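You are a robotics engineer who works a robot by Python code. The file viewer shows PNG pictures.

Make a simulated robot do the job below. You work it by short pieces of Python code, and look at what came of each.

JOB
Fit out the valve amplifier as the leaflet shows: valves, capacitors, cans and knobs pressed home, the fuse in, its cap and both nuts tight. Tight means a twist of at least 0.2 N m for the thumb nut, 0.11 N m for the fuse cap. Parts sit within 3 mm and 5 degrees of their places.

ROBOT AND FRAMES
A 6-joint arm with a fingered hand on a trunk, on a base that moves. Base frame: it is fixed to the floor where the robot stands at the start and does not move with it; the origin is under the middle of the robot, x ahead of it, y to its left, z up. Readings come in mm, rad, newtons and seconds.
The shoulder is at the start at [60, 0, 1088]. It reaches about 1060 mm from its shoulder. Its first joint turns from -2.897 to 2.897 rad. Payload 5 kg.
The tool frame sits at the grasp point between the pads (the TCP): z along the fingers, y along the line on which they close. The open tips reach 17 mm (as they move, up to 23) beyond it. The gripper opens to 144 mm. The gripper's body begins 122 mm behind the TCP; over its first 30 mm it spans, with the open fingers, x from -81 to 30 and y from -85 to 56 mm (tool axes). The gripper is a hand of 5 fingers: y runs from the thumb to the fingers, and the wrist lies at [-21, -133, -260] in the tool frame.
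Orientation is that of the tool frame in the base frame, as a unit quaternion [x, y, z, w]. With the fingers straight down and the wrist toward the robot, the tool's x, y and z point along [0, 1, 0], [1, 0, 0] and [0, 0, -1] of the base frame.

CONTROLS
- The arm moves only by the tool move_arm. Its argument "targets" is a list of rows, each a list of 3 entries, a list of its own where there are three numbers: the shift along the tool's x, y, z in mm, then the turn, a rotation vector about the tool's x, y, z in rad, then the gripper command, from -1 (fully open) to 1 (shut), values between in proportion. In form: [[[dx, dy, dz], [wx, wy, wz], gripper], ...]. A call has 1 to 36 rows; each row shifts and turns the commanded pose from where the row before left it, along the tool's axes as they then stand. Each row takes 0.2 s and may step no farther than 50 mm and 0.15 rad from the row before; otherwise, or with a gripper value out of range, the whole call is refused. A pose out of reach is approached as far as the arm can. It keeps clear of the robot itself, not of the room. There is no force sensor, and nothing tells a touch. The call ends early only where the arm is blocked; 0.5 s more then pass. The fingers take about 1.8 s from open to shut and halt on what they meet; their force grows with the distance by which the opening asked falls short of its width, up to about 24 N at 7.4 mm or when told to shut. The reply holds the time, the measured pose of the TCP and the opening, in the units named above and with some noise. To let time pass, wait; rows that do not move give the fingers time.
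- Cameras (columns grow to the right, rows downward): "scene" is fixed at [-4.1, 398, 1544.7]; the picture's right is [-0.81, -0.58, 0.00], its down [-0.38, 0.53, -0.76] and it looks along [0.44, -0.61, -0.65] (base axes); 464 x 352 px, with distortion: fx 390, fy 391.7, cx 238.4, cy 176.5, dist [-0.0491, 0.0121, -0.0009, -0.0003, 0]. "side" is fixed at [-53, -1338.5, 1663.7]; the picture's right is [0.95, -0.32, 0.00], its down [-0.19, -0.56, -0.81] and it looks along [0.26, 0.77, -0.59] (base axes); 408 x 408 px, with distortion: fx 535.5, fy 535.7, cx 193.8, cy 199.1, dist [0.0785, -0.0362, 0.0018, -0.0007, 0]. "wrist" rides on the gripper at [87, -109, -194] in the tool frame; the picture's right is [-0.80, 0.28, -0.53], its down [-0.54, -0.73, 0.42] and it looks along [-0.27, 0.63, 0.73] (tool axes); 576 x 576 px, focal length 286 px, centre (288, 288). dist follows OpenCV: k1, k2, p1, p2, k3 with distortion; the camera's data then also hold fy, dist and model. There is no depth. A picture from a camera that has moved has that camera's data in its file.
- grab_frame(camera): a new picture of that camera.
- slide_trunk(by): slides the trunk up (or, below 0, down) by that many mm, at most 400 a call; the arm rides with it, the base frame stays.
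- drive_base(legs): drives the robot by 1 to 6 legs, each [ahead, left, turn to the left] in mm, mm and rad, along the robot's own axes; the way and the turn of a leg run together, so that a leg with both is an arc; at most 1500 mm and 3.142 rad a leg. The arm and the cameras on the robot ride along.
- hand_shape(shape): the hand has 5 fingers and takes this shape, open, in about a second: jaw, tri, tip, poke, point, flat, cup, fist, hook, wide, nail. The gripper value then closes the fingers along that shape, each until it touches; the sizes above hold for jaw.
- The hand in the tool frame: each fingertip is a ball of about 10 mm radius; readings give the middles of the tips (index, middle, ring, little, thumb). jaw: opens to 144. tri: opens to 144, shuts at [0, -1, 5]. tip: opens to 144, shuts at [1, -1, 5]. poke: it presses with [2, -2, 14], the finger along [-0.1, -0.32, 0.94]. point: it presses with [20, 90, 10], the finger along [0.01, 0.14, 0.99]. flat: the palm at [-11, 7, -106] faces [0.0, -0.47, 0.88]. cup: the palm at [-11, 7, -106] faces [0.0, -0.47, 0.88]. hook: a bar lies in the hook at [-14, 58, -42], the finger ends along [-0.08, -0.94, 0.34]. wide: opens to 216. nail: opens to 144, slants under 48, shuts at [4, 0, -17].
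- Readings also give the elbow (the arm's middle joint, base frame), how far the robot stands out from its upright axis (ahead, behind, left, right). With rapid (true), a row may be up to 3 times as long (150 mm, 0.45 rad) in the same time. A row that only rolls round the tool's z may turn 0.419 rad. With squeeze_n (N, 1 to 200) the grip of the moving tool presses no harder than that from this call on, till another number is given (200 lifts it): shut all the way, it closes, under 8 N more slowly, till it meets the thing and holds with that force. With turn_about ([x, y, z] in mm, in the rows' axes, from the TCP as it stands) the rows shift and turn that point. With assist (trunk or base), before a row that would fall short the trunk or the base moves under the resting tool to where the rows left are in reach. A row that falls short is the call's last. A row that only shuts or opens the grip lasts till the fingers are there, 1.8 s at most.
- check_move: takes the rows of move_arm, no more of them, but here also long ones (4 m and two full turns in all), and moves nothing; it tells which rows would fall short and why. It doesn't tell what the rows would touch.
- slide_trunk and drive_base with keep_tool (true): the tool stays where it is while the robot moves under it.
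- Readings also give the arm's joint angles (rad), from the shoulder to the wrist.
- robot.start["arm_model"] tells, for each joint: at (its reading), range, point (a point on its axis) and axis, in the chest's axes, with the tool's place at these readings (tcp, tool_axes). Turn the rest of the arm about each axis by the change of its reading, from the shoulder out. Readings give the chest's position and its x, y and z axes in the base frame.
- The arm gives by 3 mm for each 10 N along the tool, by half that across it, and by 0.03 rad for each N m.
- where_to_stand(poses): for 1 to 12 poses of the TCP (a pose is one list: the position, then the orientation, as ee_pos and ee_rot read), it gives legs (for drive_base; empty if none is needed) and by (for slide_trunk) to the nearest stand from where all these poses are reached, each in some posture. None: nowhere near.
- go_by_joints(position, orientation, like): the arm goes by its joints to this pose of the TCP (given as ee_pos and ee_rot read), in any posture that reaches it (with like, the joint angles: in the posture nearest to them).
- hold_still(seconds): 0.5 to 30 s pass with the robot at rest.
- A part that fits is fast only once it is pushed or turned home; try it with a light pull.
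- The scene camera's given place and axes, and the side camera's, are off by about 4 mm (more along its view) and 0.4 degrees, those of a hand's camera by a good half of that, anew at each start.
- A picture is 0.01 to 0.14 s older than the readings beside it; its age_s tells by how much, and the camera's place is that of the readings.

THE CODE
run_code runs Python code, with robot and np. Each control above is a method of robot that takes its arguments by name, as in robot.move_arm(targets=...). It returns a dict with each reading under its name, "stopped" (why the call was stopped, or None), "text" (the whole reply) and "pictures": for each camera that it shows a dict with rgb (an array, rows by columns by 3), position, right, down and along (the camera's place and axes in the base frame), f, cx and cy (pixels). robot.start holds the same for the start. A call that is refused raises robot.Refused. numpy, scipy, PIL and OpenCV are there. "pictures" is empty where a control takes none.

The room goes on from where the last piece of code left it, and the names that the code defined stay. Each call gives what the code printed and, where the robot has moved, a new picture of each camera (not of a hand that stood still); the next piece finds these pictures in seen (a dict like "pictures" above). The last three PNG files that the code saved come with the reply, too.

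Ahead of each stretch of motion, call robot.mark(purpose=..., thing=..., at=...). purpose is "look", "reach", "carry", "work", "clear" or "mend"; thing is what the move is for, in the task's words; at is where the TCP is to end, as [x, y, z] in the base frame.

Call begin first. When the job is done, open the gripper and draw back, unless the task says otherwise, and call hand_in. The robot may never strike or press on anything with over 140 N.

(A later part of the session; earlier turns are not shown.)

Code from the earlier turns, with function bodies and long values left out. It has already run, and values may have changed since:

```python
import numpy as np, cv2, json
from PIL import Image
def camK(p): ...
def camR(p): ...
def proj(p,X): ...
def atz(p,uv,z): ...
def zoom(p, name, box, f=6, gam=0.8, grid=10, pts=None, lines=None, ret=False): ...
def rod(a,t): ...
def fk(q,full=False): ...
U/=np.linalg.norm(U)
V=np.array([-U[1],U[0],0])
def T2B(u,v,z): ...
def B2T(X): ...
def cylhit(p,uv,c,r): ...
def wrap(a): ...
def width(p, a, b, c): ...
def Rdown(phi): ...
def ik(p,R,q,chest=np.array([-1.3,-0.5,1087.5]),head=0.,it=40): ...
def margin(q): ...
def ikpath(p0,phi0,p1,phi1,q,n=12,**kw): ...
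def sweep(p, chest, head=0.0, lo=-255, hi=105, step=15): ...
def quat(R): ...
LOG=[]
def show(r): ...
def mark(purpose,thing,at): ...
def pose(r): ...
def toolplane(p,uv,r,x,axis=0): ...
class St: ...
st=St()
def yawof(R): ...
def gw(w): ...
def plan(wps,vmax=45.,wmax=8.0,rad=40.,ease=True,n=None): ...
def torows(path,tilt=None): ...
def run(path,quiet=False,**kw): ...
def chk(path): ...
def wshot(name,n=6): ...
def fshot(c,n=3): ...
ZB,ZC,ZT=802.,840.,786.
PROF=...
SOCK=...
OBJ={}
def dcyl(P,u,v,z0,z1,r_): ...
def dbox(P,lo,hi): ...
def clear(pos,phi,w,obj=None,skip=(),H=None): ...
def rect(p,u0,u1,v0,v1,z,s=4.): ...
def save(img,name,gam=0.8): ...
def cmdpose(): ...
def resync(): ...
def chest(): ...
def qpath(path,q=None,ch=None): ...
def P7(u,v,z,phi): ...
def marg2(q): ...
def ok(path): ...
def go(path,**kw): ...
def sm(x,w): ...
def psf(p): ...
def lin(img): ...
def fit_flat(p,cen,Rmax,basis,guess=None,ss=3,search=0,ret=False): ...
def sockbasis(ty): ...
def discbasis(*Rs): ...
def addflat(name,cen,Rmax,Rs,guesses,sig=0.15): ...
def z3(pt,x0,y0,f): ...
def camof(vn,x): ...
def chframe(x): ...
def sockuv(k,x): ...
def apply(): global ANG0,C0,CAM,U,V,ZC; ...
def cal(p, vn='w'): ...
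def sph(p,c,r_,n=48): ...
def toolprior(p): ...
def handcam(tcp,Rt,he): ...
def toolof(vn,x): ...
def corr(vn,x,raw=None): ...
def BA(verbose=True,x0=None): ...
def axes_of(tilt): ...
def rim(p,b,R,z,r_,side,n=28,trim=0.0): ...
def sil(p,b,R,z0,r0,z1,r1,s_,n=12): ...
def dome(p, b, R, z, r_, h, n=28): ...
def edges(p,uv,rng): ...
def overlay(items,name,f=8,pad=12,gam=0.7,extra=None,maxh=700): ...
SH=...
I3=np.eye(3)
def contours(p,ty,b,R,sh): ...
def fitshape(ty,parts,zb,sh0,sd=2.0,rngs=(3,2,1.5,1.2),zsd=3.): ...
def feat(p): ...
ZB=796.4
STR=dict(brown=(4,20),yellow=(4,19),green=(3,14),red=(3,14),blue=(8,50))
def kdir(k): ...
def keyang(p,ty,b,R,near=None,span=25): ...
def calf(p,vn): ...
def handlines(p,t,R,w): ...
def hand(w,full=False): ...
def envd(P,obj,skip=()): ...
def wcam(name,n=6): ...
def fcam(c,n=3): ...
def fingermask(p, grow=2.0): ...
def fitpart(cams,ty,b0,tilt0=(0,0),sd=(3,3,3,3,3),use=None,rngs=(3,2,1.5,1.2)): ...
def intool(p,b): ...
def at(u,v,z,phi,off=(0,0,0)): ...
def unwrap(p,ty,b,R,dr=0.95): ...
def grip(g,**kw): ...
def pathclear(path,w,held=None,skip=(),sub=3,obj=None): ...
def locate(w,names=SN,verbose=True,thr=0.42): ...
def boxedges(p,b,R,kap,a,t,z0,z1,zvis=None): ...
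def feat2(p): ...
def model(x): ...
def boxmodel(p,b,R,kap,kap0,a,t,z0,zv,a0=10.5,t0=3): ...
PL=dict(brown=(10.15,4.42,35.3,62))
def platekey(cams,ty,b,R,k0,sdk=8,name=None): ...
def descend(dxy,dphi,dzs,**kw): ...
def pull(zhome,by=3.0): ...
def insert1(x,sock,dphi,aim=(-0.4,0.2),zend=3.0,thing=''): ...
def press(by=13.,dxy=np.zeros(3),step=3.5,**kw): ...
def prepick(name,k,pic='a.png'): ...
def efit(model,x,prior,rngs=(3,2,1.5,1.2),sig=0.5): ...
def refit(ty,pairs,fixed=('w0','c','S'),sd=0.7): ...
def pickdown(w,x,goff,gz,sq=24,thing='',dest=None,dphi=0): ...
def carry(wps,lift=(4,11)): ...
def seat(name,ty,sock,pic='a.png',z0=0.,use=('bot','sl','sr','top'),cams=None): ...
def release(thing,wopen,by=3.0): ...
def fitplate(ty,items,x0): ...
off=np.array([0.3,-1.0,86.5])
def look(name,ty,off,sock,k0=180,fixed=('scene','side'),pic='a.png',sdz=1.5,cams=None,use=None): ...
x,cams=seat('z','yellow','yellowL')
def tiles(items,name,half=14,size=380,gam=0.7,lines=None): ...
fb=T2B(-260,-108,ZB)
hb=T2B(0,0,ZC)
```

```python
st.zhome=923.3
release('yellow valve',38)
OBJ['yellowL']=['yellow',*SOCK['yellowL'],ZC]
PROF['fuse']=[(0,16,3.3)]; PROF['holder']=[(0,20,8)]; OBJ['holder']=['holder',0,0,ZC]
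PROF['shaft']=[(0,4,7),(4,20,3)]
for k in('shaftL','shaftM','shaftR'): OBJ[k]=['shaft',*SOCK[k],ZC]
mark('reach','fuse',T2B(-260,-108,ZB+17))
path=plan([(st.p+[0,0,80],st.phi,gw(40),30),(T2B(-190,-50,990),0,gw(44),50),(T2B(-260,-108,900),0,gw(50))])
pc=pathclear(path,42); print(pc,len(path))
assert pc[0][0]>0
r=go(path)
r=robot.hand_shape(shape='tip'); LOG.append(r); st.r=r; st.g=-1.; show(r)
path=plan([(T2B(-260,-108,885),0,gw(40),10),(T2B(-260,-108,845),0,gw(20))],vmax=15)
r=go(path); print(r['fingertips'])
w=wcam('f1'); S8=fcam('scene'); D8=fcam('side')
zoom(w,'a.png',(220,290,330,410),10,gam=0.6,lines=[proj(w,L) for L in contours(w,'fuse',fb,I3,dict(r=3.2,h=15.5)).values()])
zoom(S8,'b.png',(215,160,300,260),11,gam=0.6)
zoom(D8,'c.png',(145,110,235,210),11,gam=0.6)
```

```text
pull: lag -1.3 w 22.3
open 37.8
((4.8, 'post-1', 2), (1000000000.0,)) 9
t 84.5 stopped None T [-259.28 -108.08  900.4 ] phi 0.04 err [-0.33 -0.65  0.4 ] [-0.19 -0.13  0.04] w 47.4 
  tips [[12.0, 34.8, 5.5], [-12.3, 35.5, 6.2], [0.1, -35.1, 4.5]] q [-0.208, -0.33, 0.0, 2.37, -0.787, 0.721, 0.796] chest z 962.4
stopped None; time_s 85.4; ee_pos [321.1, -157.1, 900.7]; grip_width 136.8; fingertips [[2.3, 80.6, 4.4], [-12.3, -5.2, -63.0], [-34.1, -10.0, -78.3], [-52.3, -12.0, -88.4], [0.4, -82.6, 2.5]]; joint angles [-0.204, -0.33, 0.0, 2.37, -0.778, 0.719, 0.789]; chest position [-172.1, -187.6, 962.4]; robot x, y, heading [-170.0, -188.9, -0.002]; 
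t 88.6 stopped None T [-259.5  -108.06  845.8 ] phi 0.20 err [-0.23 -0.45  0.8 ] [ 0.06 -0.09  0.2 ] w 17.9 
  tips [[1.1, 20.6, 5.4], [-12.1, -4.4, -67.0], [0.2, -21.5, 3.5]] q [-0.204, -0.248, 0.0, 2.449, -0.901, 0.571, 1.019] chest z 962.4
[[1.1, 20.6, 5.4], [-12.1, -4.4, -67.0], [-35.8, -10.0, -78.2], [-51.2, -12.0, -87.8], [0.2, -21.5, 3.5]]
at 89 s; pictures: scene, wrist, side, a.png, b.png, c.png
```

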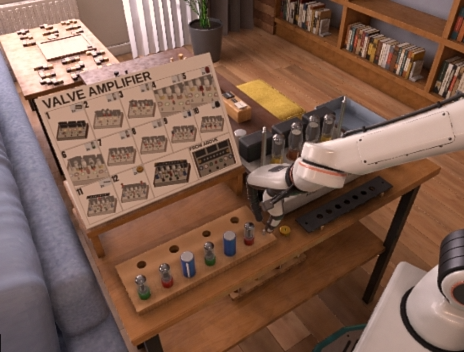

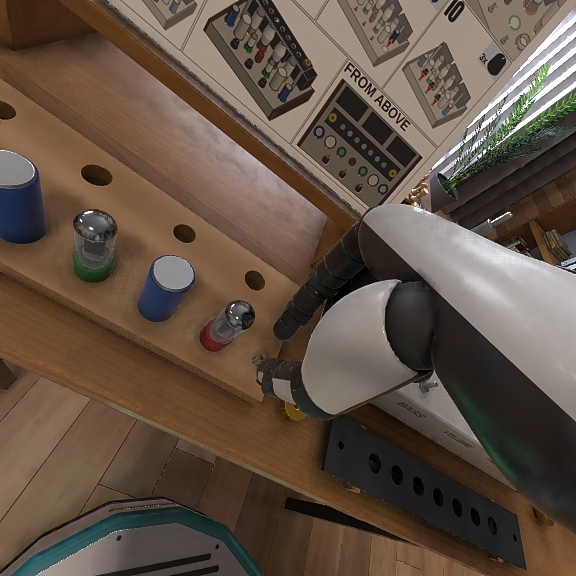

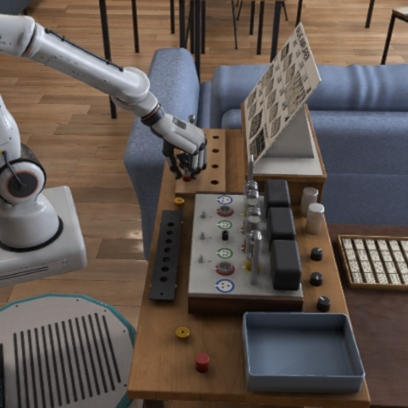

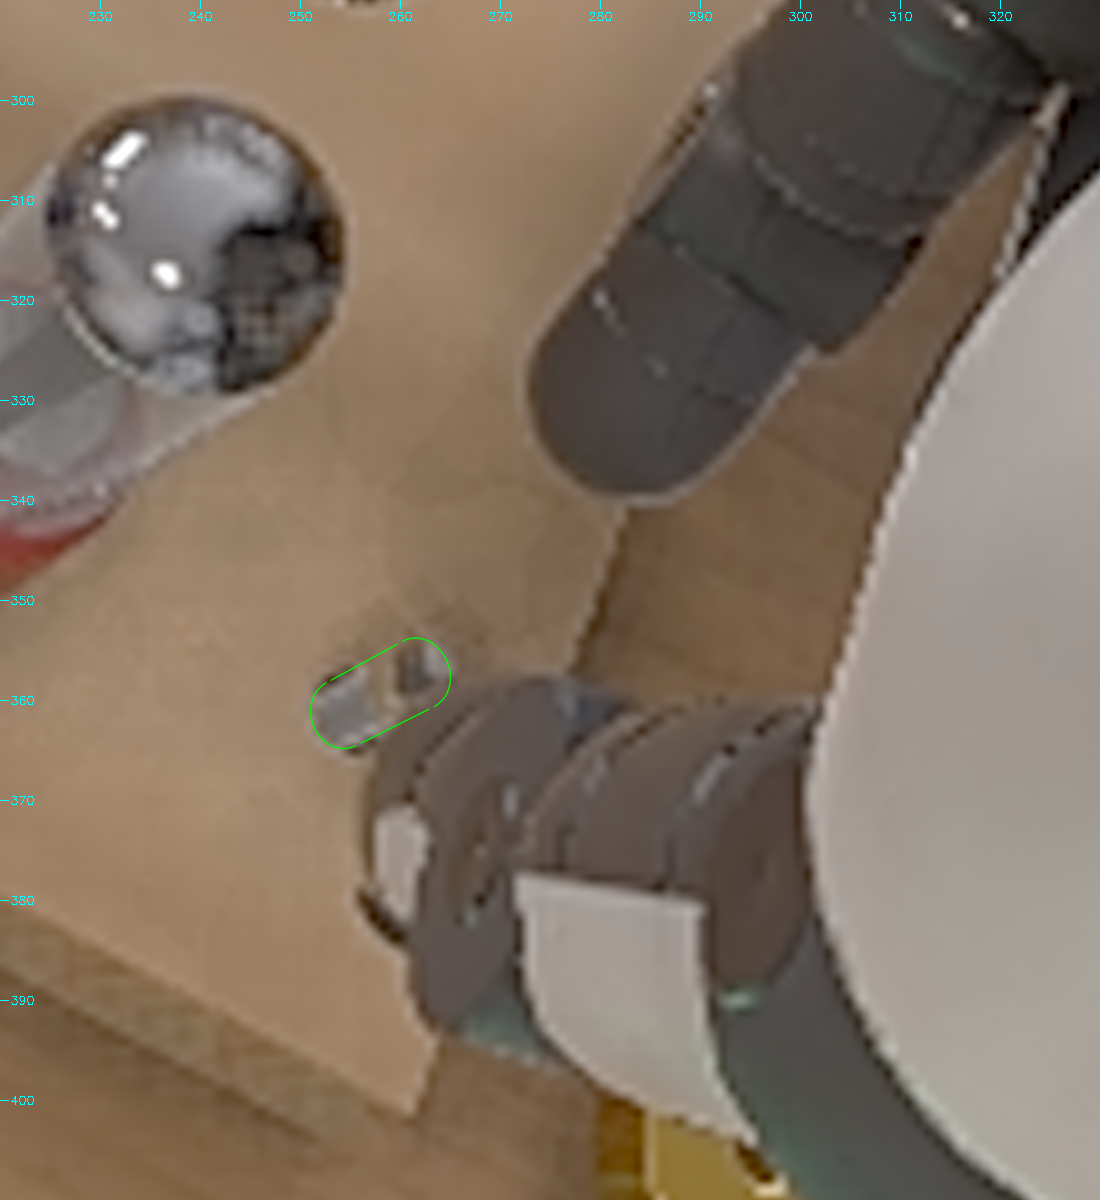

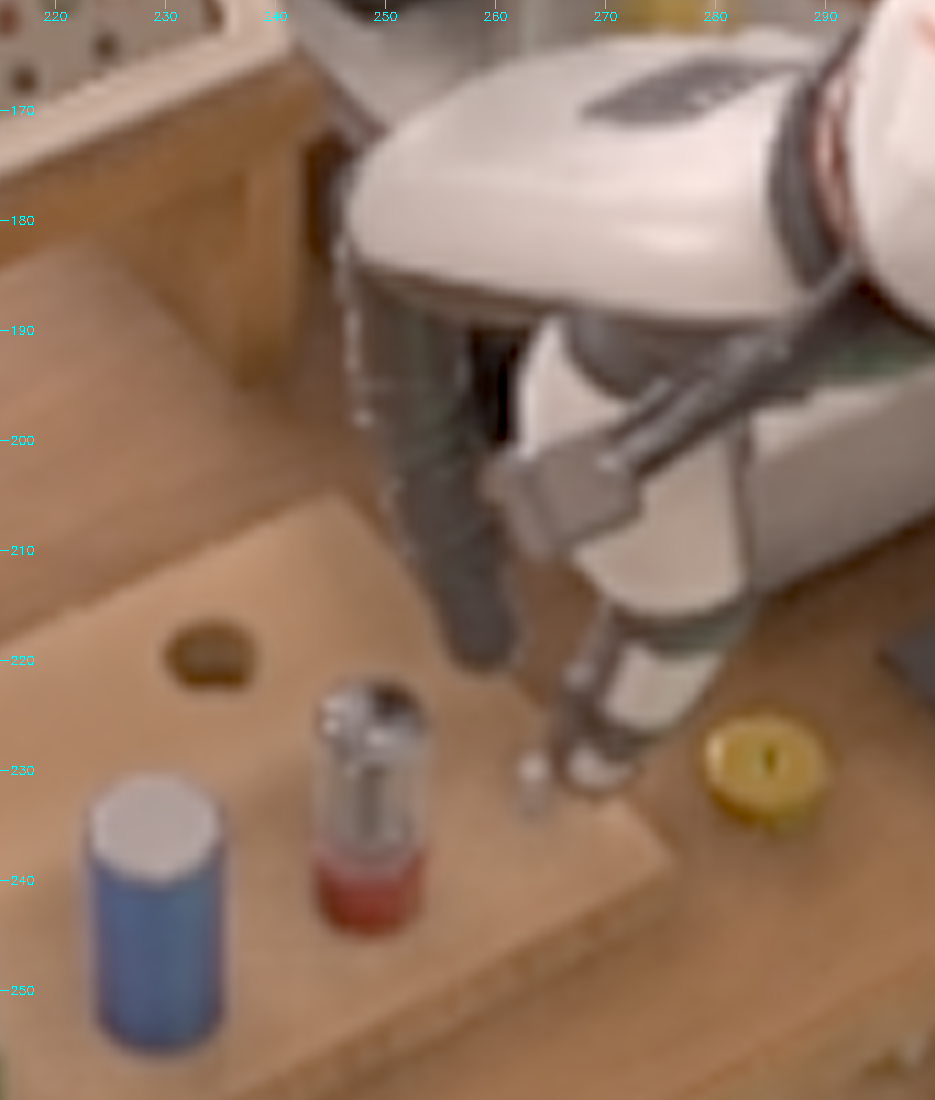

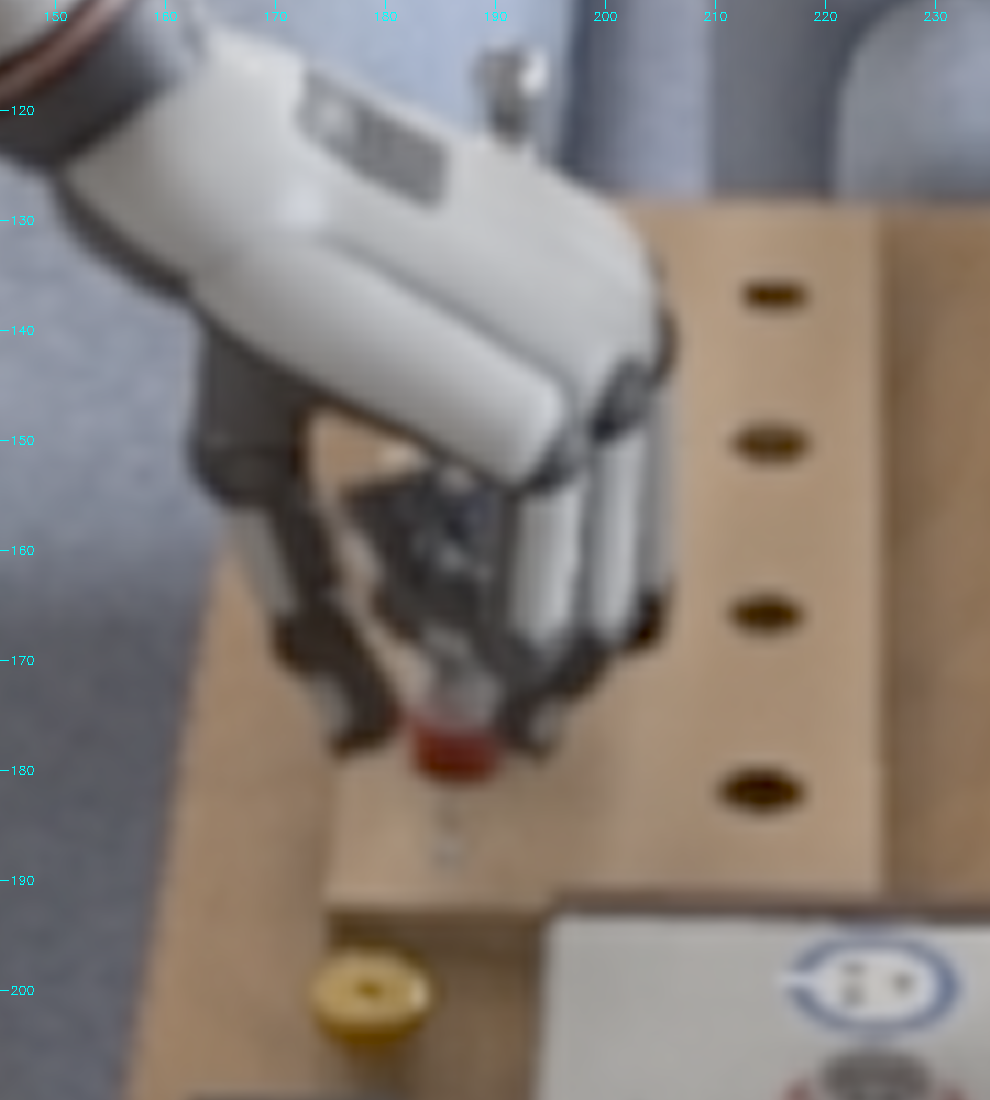

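```python
it_=intool(w,fb); print(it_)
d=st.R@np.array([it_[0]-0.7,it_[1]+0.5,0]); zt=st.p[2]-(it_[2]-15.8)
path=[np.r_[st.p[:2]+d[:2],z_,st.phi,gw(w_)] for z_,w_ in((836,18),(826,16),(818,15),(zt,15))]
r=go(path)
w=wcam('f2',4); print(intool(w,fb))
r=grip(1.0,squeeze_n=6)
w2=wcam('f3',4)
mark('carry','fuse',T2B(0,0,ZC+37))
r=go([np.r_[st.p+[0,0,d_],st.phi,1] for d_ in(5,12,20,30,40)])
w3=wcam('f4'); S8=fcam('scene'); D8=fcam('side')
Image.fromarray(np.hstack([zoom(p,None,(245,320,305,390),8.5,0.6,ret=True) for p in(w,w2,w3)])).save('a.png')
t,R=w3['tool']; fc=t+R@[0.7,-0.5,18]
tiles([(S8,fc),(D8,fc),(w3,fc)],'b.png',half=25,size=500)
```

```text
[-0.29 -0.45 48.88]
t 89.8 stopped None T [-259.94 -109.41  815.7 ] phi 0.20 err [-1.02  1.39  3.78] [ 0.22 -0.12  0.2 ] w 15.2 
  tips [[0.9, 17.1, 4.6], [-12.3, -4.8, -67.1], [0.0, -19.0, 3.8]] q [-0.202, -0.185, 0.0, 2.484, -1.023, 0.49, 1.199] chest z 962.6
[-0.05  0.12 18.8 ]
t 90.5 stopped None T [-260.51 -109.31  815.6 ] phi 0.20 err [-0.72  1.89  3.68] [ 0.16 -0.03  0.2 ] w 2.7 
  tips [[1.0, 12.9, 5.7], [-12.3, -4.8, -67.1], [0.3, -13.9, 4.7]] q [-0.202, -0.185, 0.0, 2.48, -1.007, 0.492, 1.183] chest z 962.4
t 92.7 stopped None T [-259.45 -107.07  852.  ] phi 0.14 err [0.98 0.09 0.08] [-0.03 -0.16  0.14] w 1.3 
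  tips [[1.4, 11.7, 5.6], [-11.9, -4.7, -76.2], [1.0, -13.3, 4.7]] q [-0.199, -0.258, 0.0, 2.438, -0.876, 0.585, 0.979] chest z 962.4
at 93 s; pictures: scene, wrist, side, a.png, b.png
```

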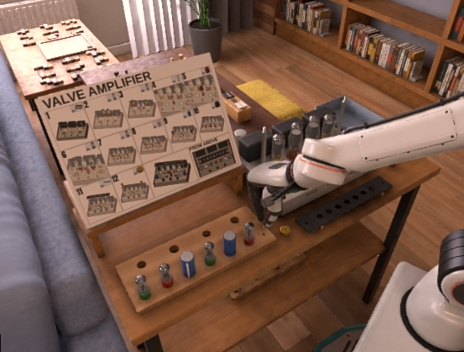

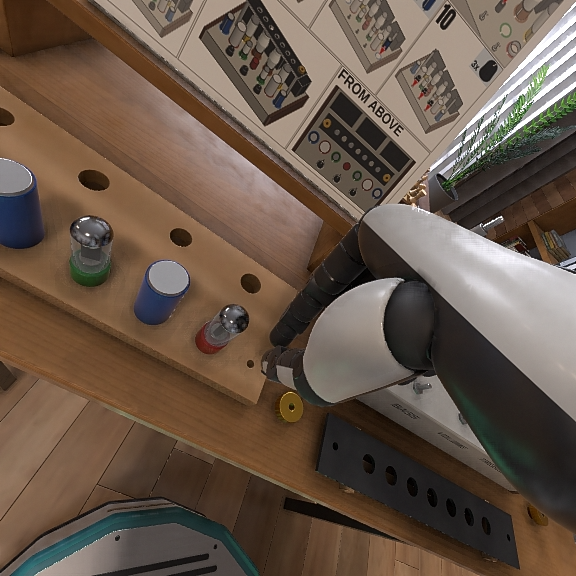

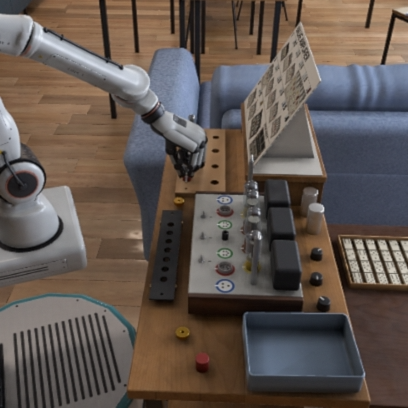

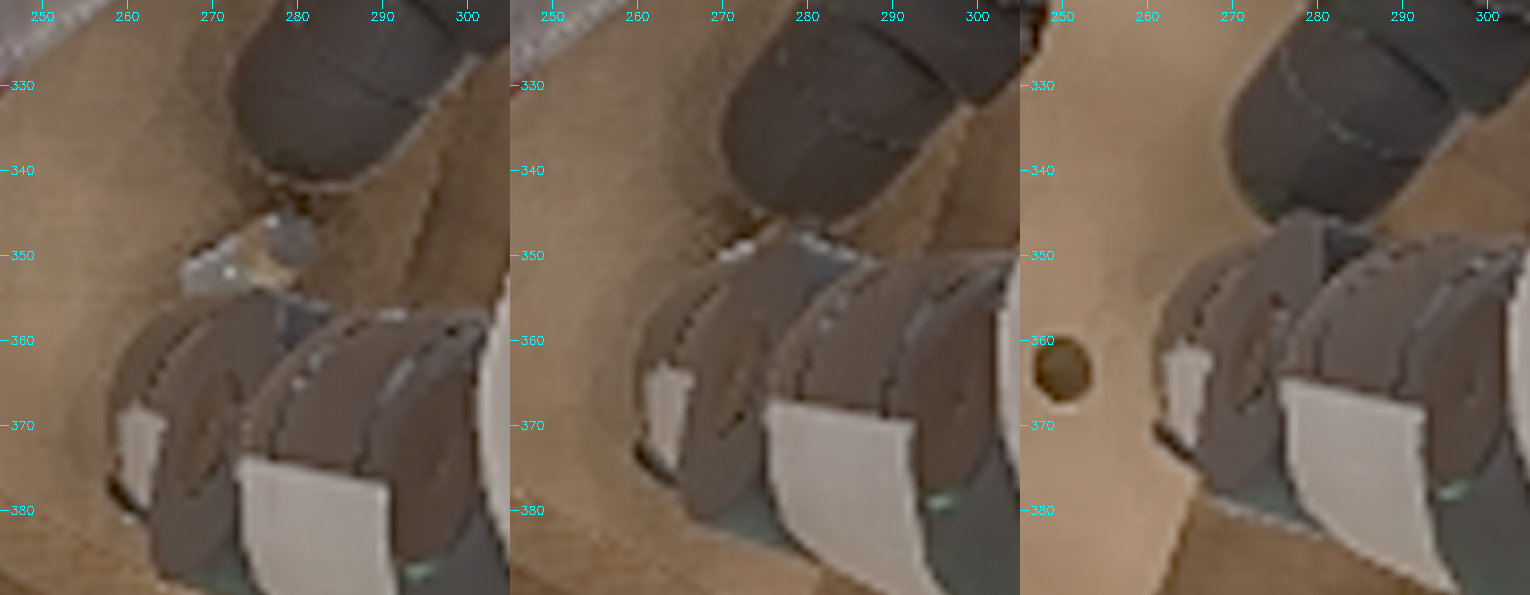

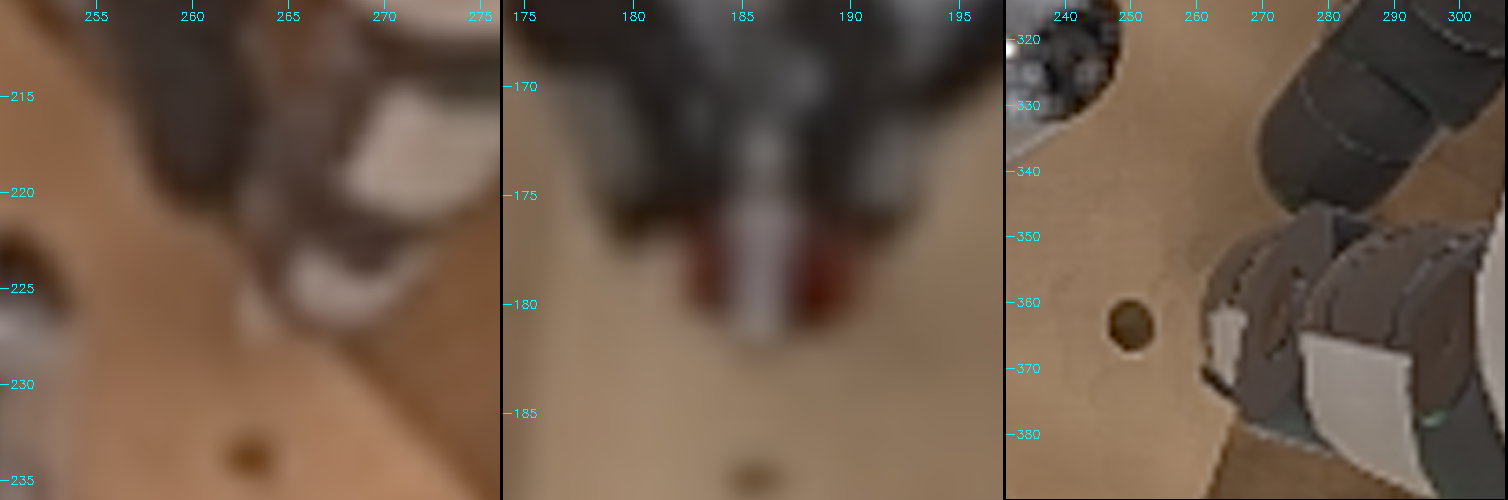

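```python
S8=fcam('scene',8); D8=fcam('side',8)
hole={}
for n,p in(('w',w3),('S',S8),('D',D8)):
    o=fit_flat(p,fb,7.5,discbasis(3.6)); hole[n]=o[0]; print(n,o,B2T(atz(p,o[0],ZB)))
t,R=w3['tool']; t=t+(fb-atz(w3,hole['w'],ZB))
fe=t+R@[0.7,-0.5,18.8+14]
L=lambda p:list(contours(p,'fuse',fe,I3,dict(r=3.2,h=29.5)).values())
tiles([(S8,fe+[0,0,8]),(D8,fe+[0,0,8])],'a.png',half=20,size=640,lines=L)
print(proj(S8,fe),proj(D8,fe),B2T(t))
```

```text
w (array([249.98, 363.43]), np.float64(0.328803639136366)) [-259.66 -107.56  796.4 ]
S (array([263.07, 233.81]), np.float64(0.2008176515538459)) [-260.04 -107.47  796.4 ]
D (array([185.57, 188.12]), np.float64(0.19535364420914958)) [-261.31 -108.17  796.4 ]
[[263.32 227.71]] [[185.78 181.59]] [-259.59 -106.87  852.22]
at 93 s; pictures: a.png
```

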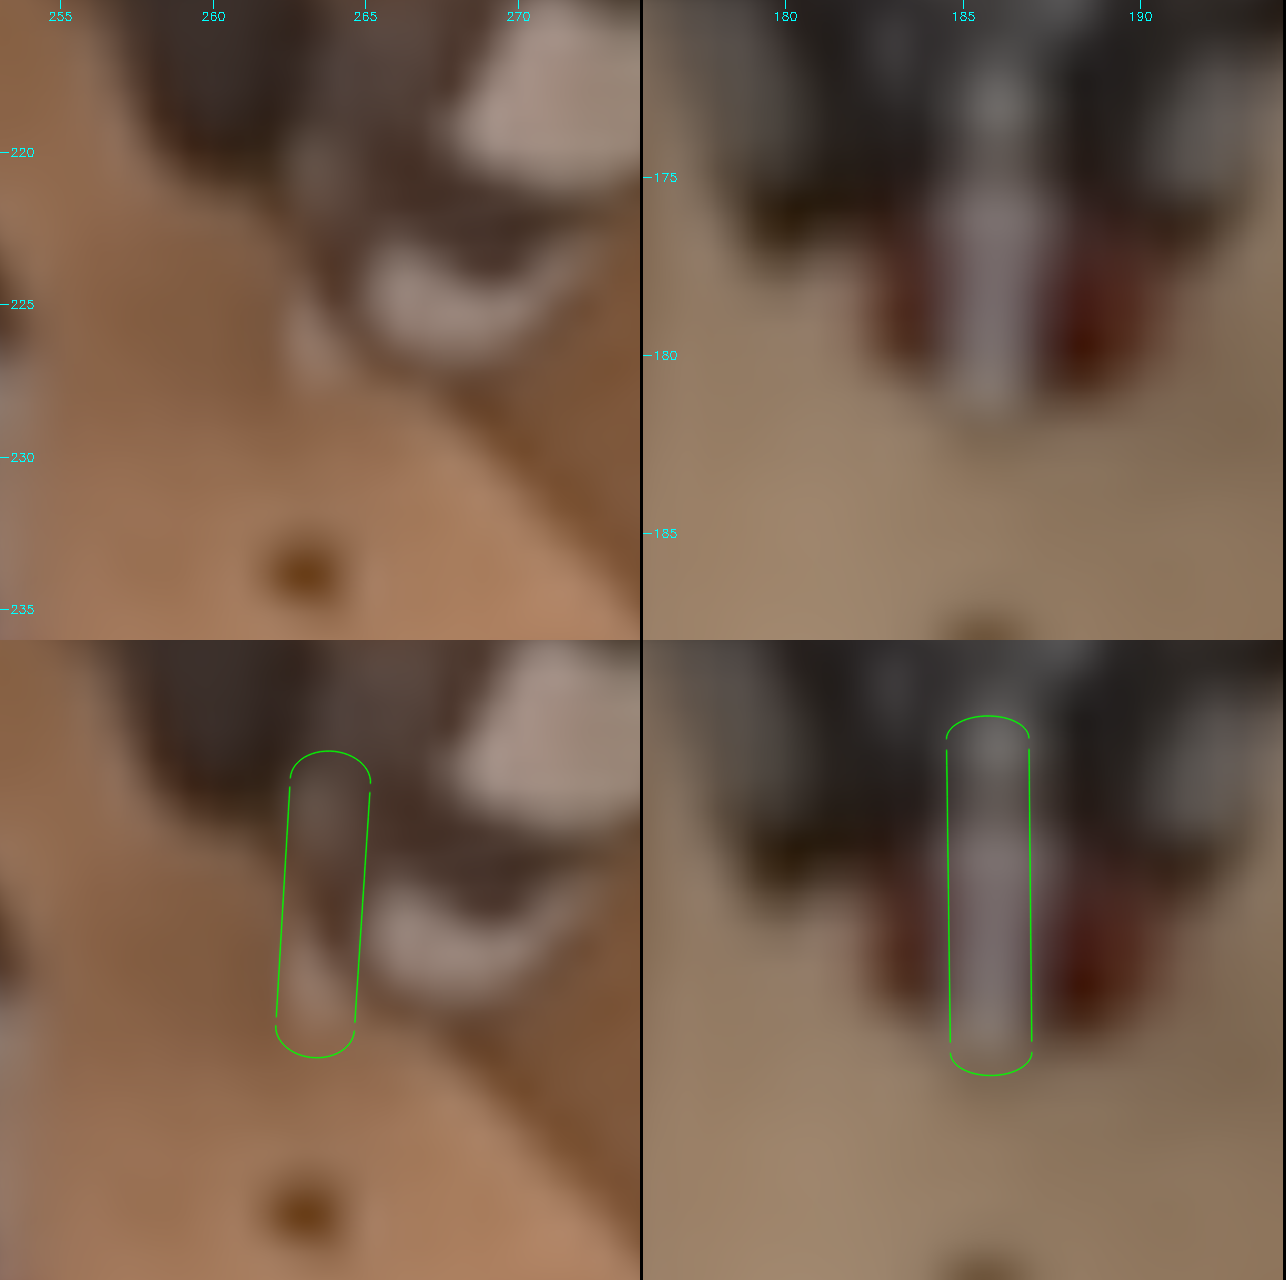

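```python
t3,R3=w3['tool']
ims=[]
for p,zb_ in((w,18.8),(w2,18.8),(w3,32.8)):
    t_,R_=p['tool']; b=t_+R_@[0.7,-0.5,zb_]
    ims.append(np.vstack([zoom(p,None,(250,335,290,372),12,0.6,ret=True),zoom(p,None,(250,335,290,372),12,0.6,ret=True,lines=[proj(p,L_) for L_ in contours(p,'fuse',b,I3,dict(r=3.2,h=zb_-3.3)).values()])]))
Image.fromarray(np.hstack(ims)).save('a.png')
SHAPE='tip'
hand_tri=hand
def hand(w,full=False):
    C=hand_tri(w,True)
    if SHAPE=='tip':
        h=w/2+10; k=(h-35)/47.; A=lambda *a:np.array(a,float)
        P=[A(1,h,5),A(3,h+14-5*k,-10-3*k),A(7,h+27-17*k,-46-7*k),A(12,46,-103)]; Q=[A(-13,51,-107),A(-13,42,-40),A(-12,10,-45),A(-12,-5,-67)]
        C=[(P[i],P[i+1],10.5) for i in range(3)]+[(Q[i],Q[i+1],10.5) for i in range(3)]+C[6:]
    if full: return C
    pts=[];rs=[]
    for a,b,r_ in C:
        n=int(np.linalg.norm(b-a)/4)+2
        pts.append(np.linspace(a,b,n)); rs.append(np.full(n,r_))
    return np.vstack(pts),np.concatenate(rs)
OBJ.pop('fuse')
print([(p,clear(T2B(0,0,ZC+20+19),p,14,skip=('holder',))) for p in range(-180,181,15)])
print(clear(T2B(-260,-108,815.6),0,15,skip=('board',)))
```

```text
[(-180, (-0.4, 'brownL')), (-165, (-14.1, 'brownL')), (-150, (-18.0, 'brownL')), (-135, (-12.0, 'brownL')), (-120, (2.0, 'brownL')), (-105, (16.5, 'brownL')), (-90, (23.5, 'chassis')), (-75, (12.6, 'brownR')), (-60, (0.4, 'brownR')), (-45, (-8.5, 'brownR')), (-30, (-9.2, 'brownR')), (-15, (-4.9, 'brownR')), (0, (-3.9, 'brownR')), (15, (-10.3, 'brownR')), (30, (-16.4, 'brownR')), (45, (-15.0, 'brownR')), (60, (-11.6, 'brownR')), (75, (-10.3, 'brownL')), (90, (-18.2, 'brownL')), (105, (-14.5, 'brownL')), (120, (-11.4, 'brownL')), (135, (-12.0, 'brownR')), (150, (-18.0, 'brownR')), (165, (-14.1, 'brownR')), (180, (-0.4, 'brownR'))]
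(17.7, 'table')
at 93 s; pictures: a.png
```

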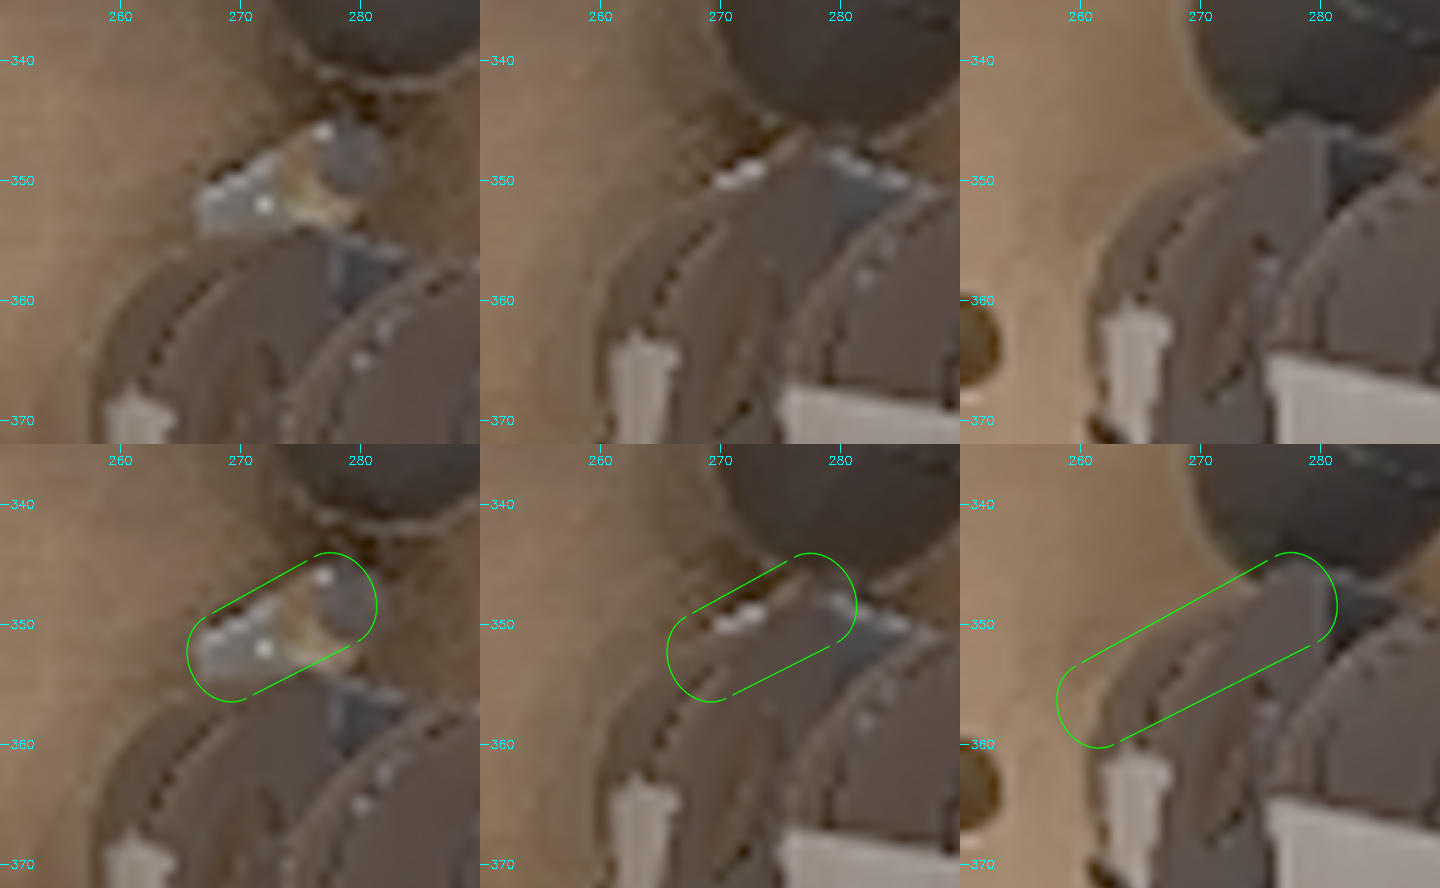

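```python
Dbg=D8; Sbg=fcam('scene',3)
off=np.array([-0.7,-0.6,32.5]); ph=-105
path=plan([(T2B(-240,-105,905),-15,1,40),(T2B(-50,-55,912),-90,1,50),(at(0,0,ZC+34,ph,off),ph,1,12),(at(0,0,ZC+25,ph,off),ph,1)],vmax=35)
pc=pathclear(path,6,('fuse',off),skip=('holder',)); print(pc,len(path)); assert pc[0][0]>5
r=go(path)
w=wcam('f5'); locate(w); S9=fcam('scene',8); D9=fcam('side',8)
t,R=w['tool']; fe=t+R@off; print(B2T(fe))
L=lambda p:list(contours(p,'fuse',fe,I3,dict(r=3.2,h=29.5)).values())+[rim(p,hb,I3,20,8,'all')]
tiles([(S9,fe+[0,0,3]),(D9,fe+[0,0,3]),(w,fe)],'a.png',half=20,size=520,lines=L)
```

```text
((18.6, 'brownL', 14), (20.2, 'shaftL', 10)) 15
t 96.8 stopped None T [ -0.31  -0.07 896.1 ] phi -104.88 err [-0.16  1.21  0.33] [ 0.11 -0.04  0.12] w 3.0 
  tips [[1.4, 11.7, 5.6], [-11.6, -4.7, -76.6], [1.0, -13.3, 4.7]] q [0.25, 0.257, 0.0, 1.751, -1.124, 1.719, 1.599] chest z 963.9
locate {'greenL': np.float64(0.29), 'greenR': np.float64(0.31)} [ 0.72 -1.41 -0.23 -0.02 -0.01 -0.02] res [-0.01 -0.01  0.    0.  ]
[ -0.25   1.11 863.41]
at 97 s; pictures: scene, wrist, side, a.png
```

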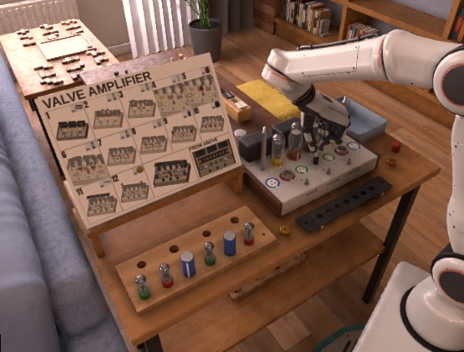

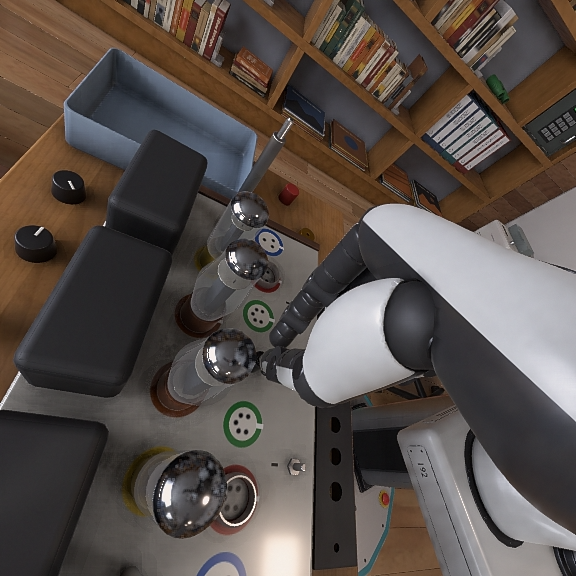

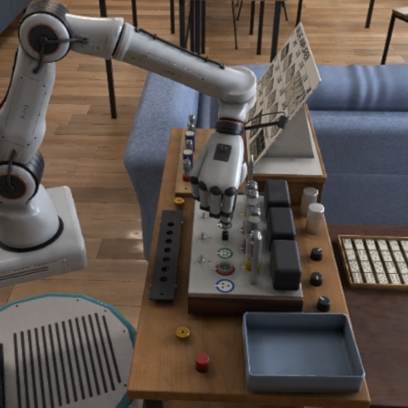

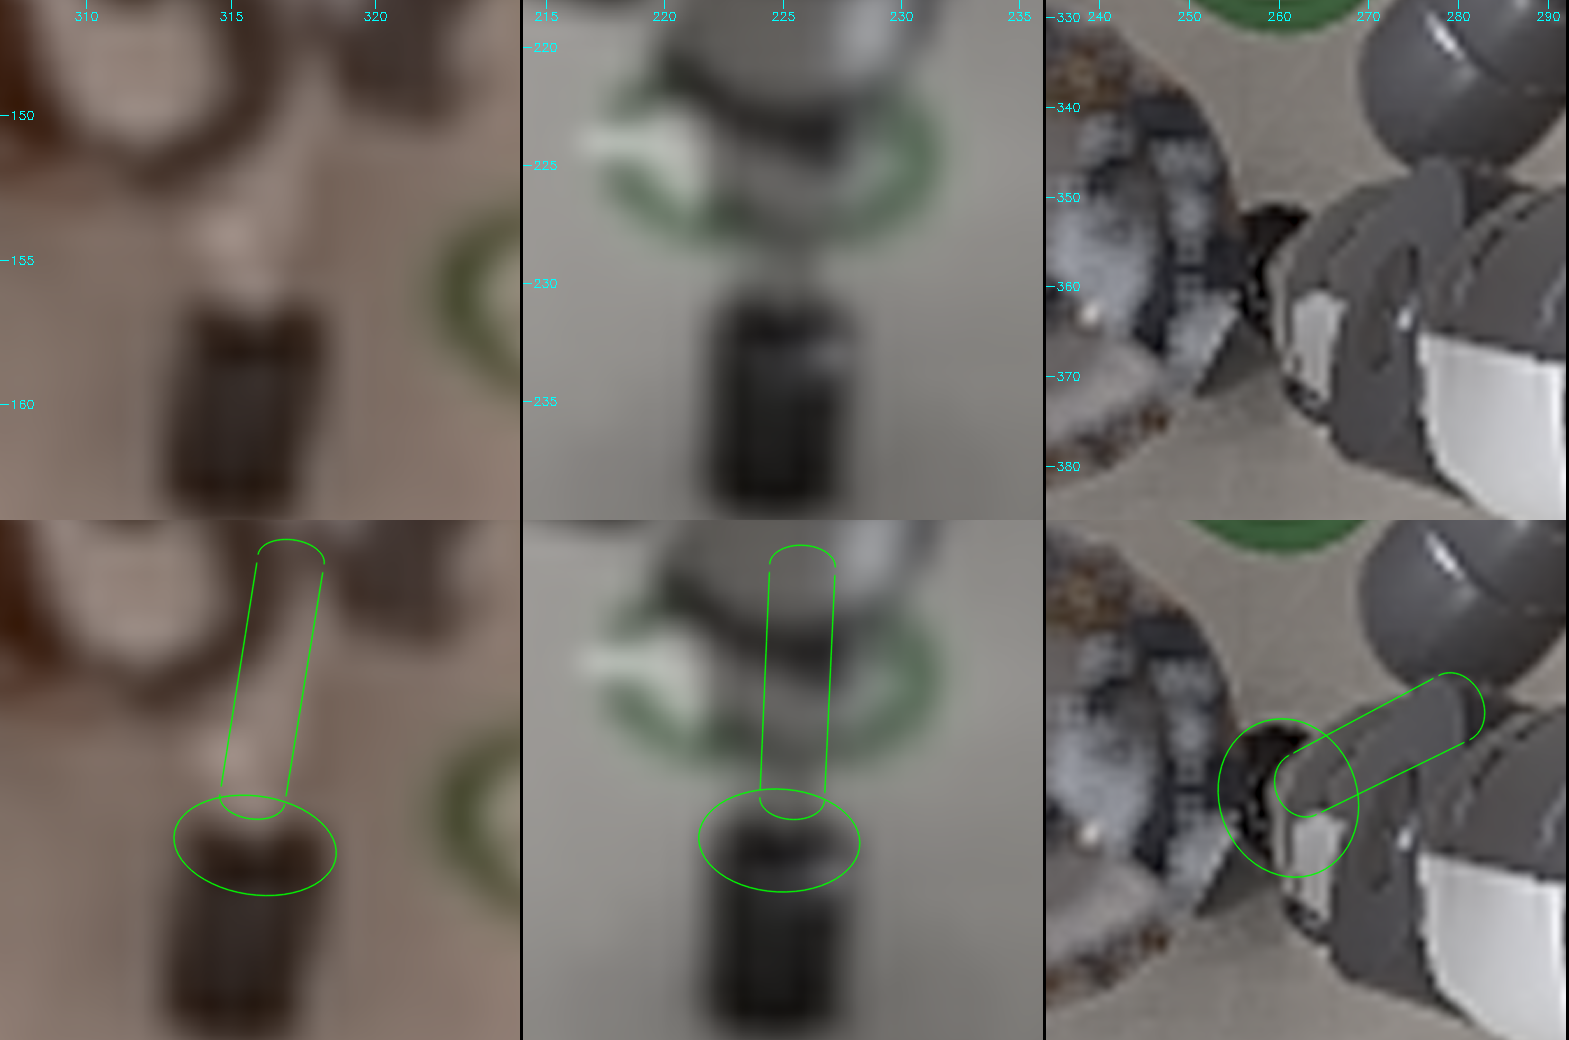

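```python
def diffimg(p,bg,box):
    x0,y0,x1,y1=box; a=p['rgb'][y0:y1,x0:x1].mean(2); b=bg['rgb'][y0:y1,x0:x1].mean(2)
    return a,b
np.set_printoptions(precision=0,suppress=True,linewidth=200)
for nm,p,bg,box in(('D',D9,CAM['D'],(219,225,232,235)),('S',S9,CAM['S'],(311,151,322,160))):
    a,b=diffimg(p,bg,box); g=np.median(np.r_[a[-3:,0]/b[-3:,0],a[-3:,-1]/b[-3:,-1]])
    print(nm,'cols',list(range(box[0],box[2])),'rows from',box[1],'gain',round(g,2)); print(a/g-b)
np.set_printoptions(precision=2,suppress=True,linewidth=170)
print(proj(D9,fe),proj(S9,fe),proj(D9,T2B(0,0,fe[2])),proj(S9,T2B(0,0,fe[2])))
zoom(w,'a.png',(248,342,275,376),30,0.55,grid=2,lines=[proj(w,rim(w,fe,I3,0,3.2,'all')),proj(w,rim(w,hb,I3,19.5,4,'all'))])
```

```text
D cols [219, 220, 221, 222, 223, 224, 225, 226, 227, 228, 229, 230, 231] rows from 225 gain 0.97
[[ 10.  15.  -1. -48. -56. -70. -77. -75. -69. -48. -39. -15.   1.]
 [  7.  11.   1. -45. -42. -49. -47. -34. -50. -43. -30.  -6.   3.]
 [  7.   9.  -2. -50. -76. -79. -72. -58. -47. -27. -12.   0.   1.]
 [  9.   9.   7. -10. -28. -39. -41. -34. -15.  -3.  -0.   0.  -1.]
 [  9.  10.   9.   3.  -4. -12. -19. -21.  -4.  -1.  -2.  -0.  -0.]
 [  8.   8.   9.   5.  -2.   1.   5. -10.  -3.  -3.  -4.  -2.  -2.]
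 [  7.   8.   8.   4.  -3.   6.  19.   4.  -5.  -9.  -6.  -4.  -3.]
 [  6.   7.   7.   2.  -5.  -2.   6.   1. -10. -20.  -7.  -6.  -6.]
 [  6.   7.   8.   4.  -2.  -4.  -3.  -2.  -3. -11.  -7.  -6.  -7.]
 [  6.   8.   8.   5.   1.  -0.  -1.  -1.  -1.  -3.  -4.  -5.  -5.]]
S cols [311, 312, 313, 314, 315, 316, 317, 318, 319, 320, 321] rows from 151 gain 0.68
[[-71. -57. -83. -88. -42.  15.  23.  -3. -13. -12. -14.]
 [-30. -42. -45. -55. -23.  16.  16. -13. -16. -12.  -8.]
 [  8.  -1.  -7.  -7.   9.  24.  16. -14. -14. -11.  -6.]
 [ -0.  -2.  -3.  26.  53.  28.  10. -15. -12.  -7.  -6.]
 [  0.  -2.  -4.   9.  34.  24.  -6. -18.  -9.  -7.  -5.]
 [ -1.  -1.  -4.   7.  50.  67.   0. -13.  -5.  -5.  -6.]
 [ -1.  -2. -14.  -9.  28.  45.  -5. -12.  -3.  -3.  -4.]
 [  0.   0.  -8. -21.  -4.   2. -11.  -3.   3.   1.   0.]
 [ -0.   1.   4.   0.  -1.   1.   1.   6.   5.   4.   2.]]
[[225.37 229.78]] [[315.72 155.65]] [[224.89 229.83]] [[316.04 155.82]]
at 97 s; pictures: a.png
```

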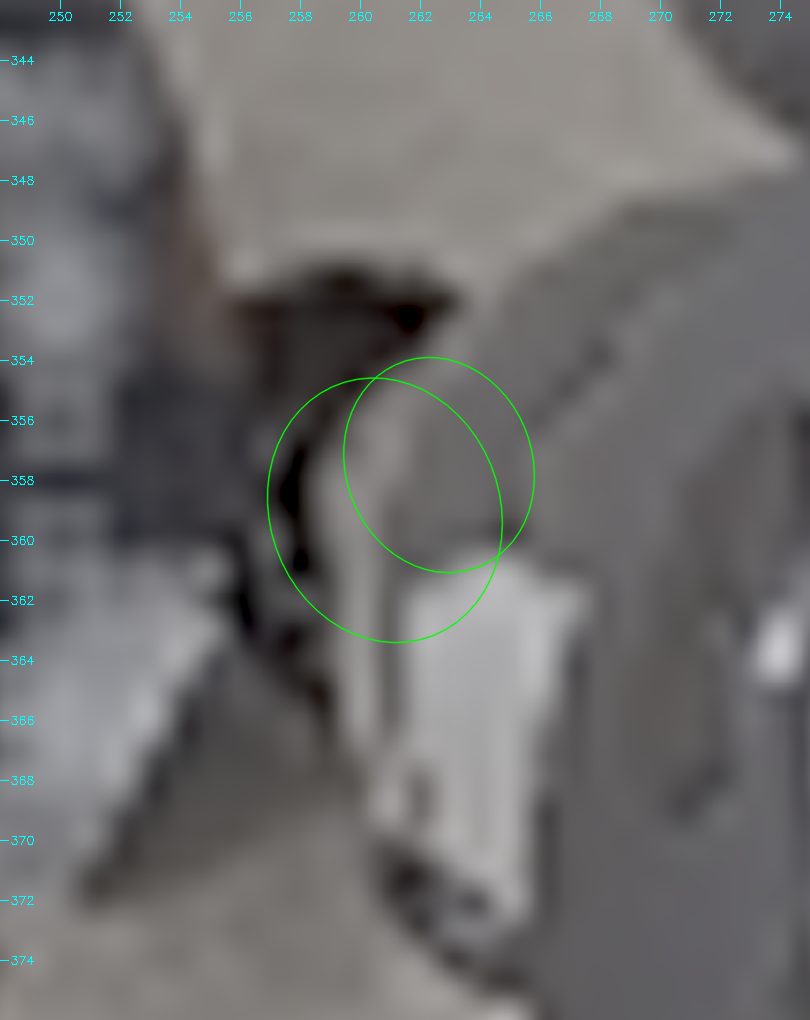

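```python
mark('work','fuse',T2B(0,0,876))
r=descend(0.8*U-0.7*V,0,[2,4.5,7,10,14,17,19.5])
w=wcam('f6'); locate(w); S9=fcam('scene',6); D9=fcam('side',6)
t,R=w['tool']; fe=t+R@off; print(B2T(fe))
tiles([(S9,hb+[0,0,22]),(D9,hb+[0,0,22]),(w,hb+[0,0,22])],'a.png',half=24,size=520)
```

```text
t 98.7 stopped None T [  0.72  -1.07 876.2 ] phi -104.88 err [-0.52  1.11 -0.07] [ 0.22 -0.07  0.12] w 2.8 
  tips [[1.4, 11.7, 5.6], [-13.0, -5.2, -75.4], [1.0, -13.3, 4.7]] q [0.251, 0.274, 0.0, 1.778, -1.107, 1.67, 1.644] chest z 963.9
locate {'greenL': np.float64(0.29), 'greenR': np.float64(0.41)} [ 1.12 -1.21 -0.34 -0.01 -0.01  0.  ] res [-0.   -0.   -0.01 -0.  ]
[  0.75  -0.17 843.83]
at 99 s; pictures: scene, wrist, side, a.png
```

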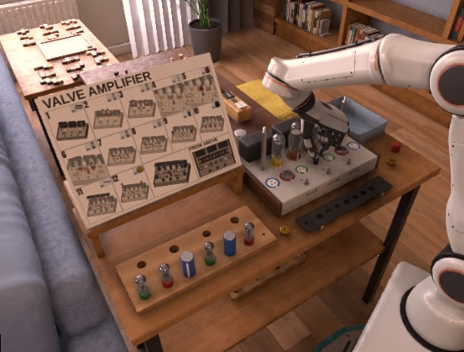

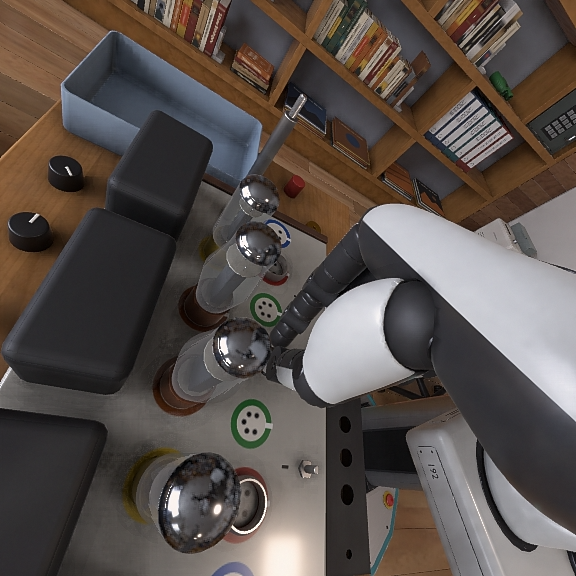

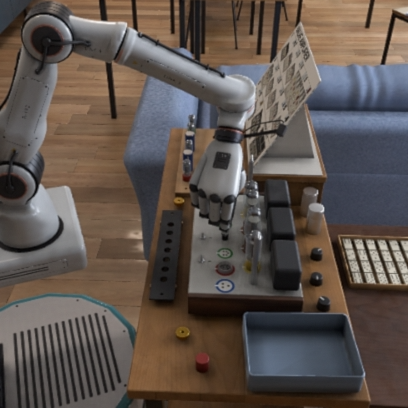

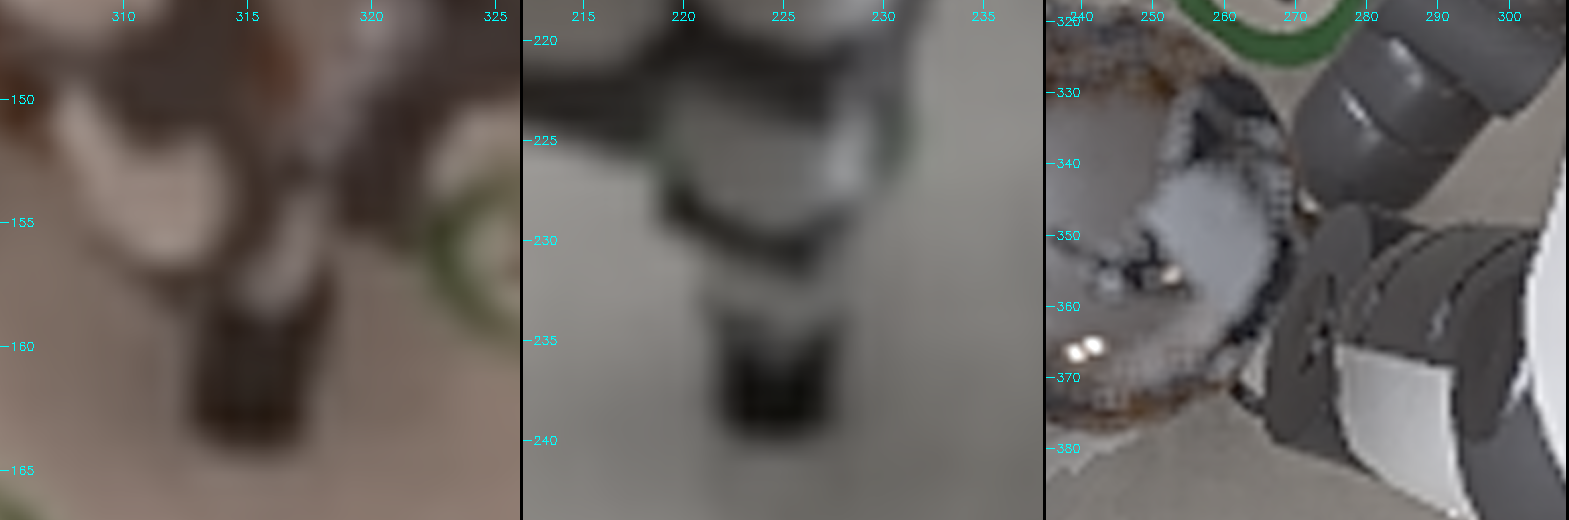

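```python
mark('clear','fuse',T2B(10,-25,930))
r=run([np.r_[st.p,st.phi,gw(18)]]*3)
path=plan([(st.p+[0,0,25],st.phi,gw(20),15),(T2B(25,-45,935),-90,gw(24))],vmax=25)
print(pathclear(path,22,skip=('holder',)))
r=go(path)
w=wcam('f7'); locate(w); S9=fcam('scene',6); D9=fcam('side',6)
L=lambda p:list(contours(p,'fuse',hb+[0,0,20],I3,dict(r=3.1,h=6)).values())+[rim(p,hb,I3,20,8,'all')]
tiles([(S9,hb+[0,0,18]),(D9,hb+[0,0,18]),(w,hb+[0,0,18])],'a.png',half=20,size=520,lines=L)
```

```text
t 100.3 stopped None T [  1.46  -1.32 878.1 ] phi -104.88 err [-1.02  0.51  1.83] [ 0.22 -0.07  0.12] w 17.3 
  tips [[0.9, 18.7, 6.1], [-12.3, -4.8, -68.1], [0.0, -21.1, 4.2]] q [0.251, 0.276, 0.0, 1.777, -1.107, 1.67, 1.644] chest z 963.9
((16.3, 'brownL', 0), (1000000000.0,))
t 101.8 stopped None T [ 24.75 -45.8  934.7 ] phi -90.09 err [-0.66  0.53 -0.3 ] [ 0.09 -0.13 -0.09] w 22.6 
  tips [[0.3, 21.1, 5.3], [-12.0, -4.7, -66.5], [-1.0, -22.7, 4.2]] q [0.284, 0.002, 0.0, 1.96, -1.124, 1.559, 1.417] chest z 963.9
locate {'greenL': np.float64(0.29), 'greenR': np.float64(0.3), 'blueR': np.float64(0.31)} [ 1.36  0.    0.09 -0.01 -0.02 -0.02] res [-0.02 -0.    0.02  0.01 -0.01 -0.01]
at 102 s; pictures: scene, wrist, side, a.png
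```

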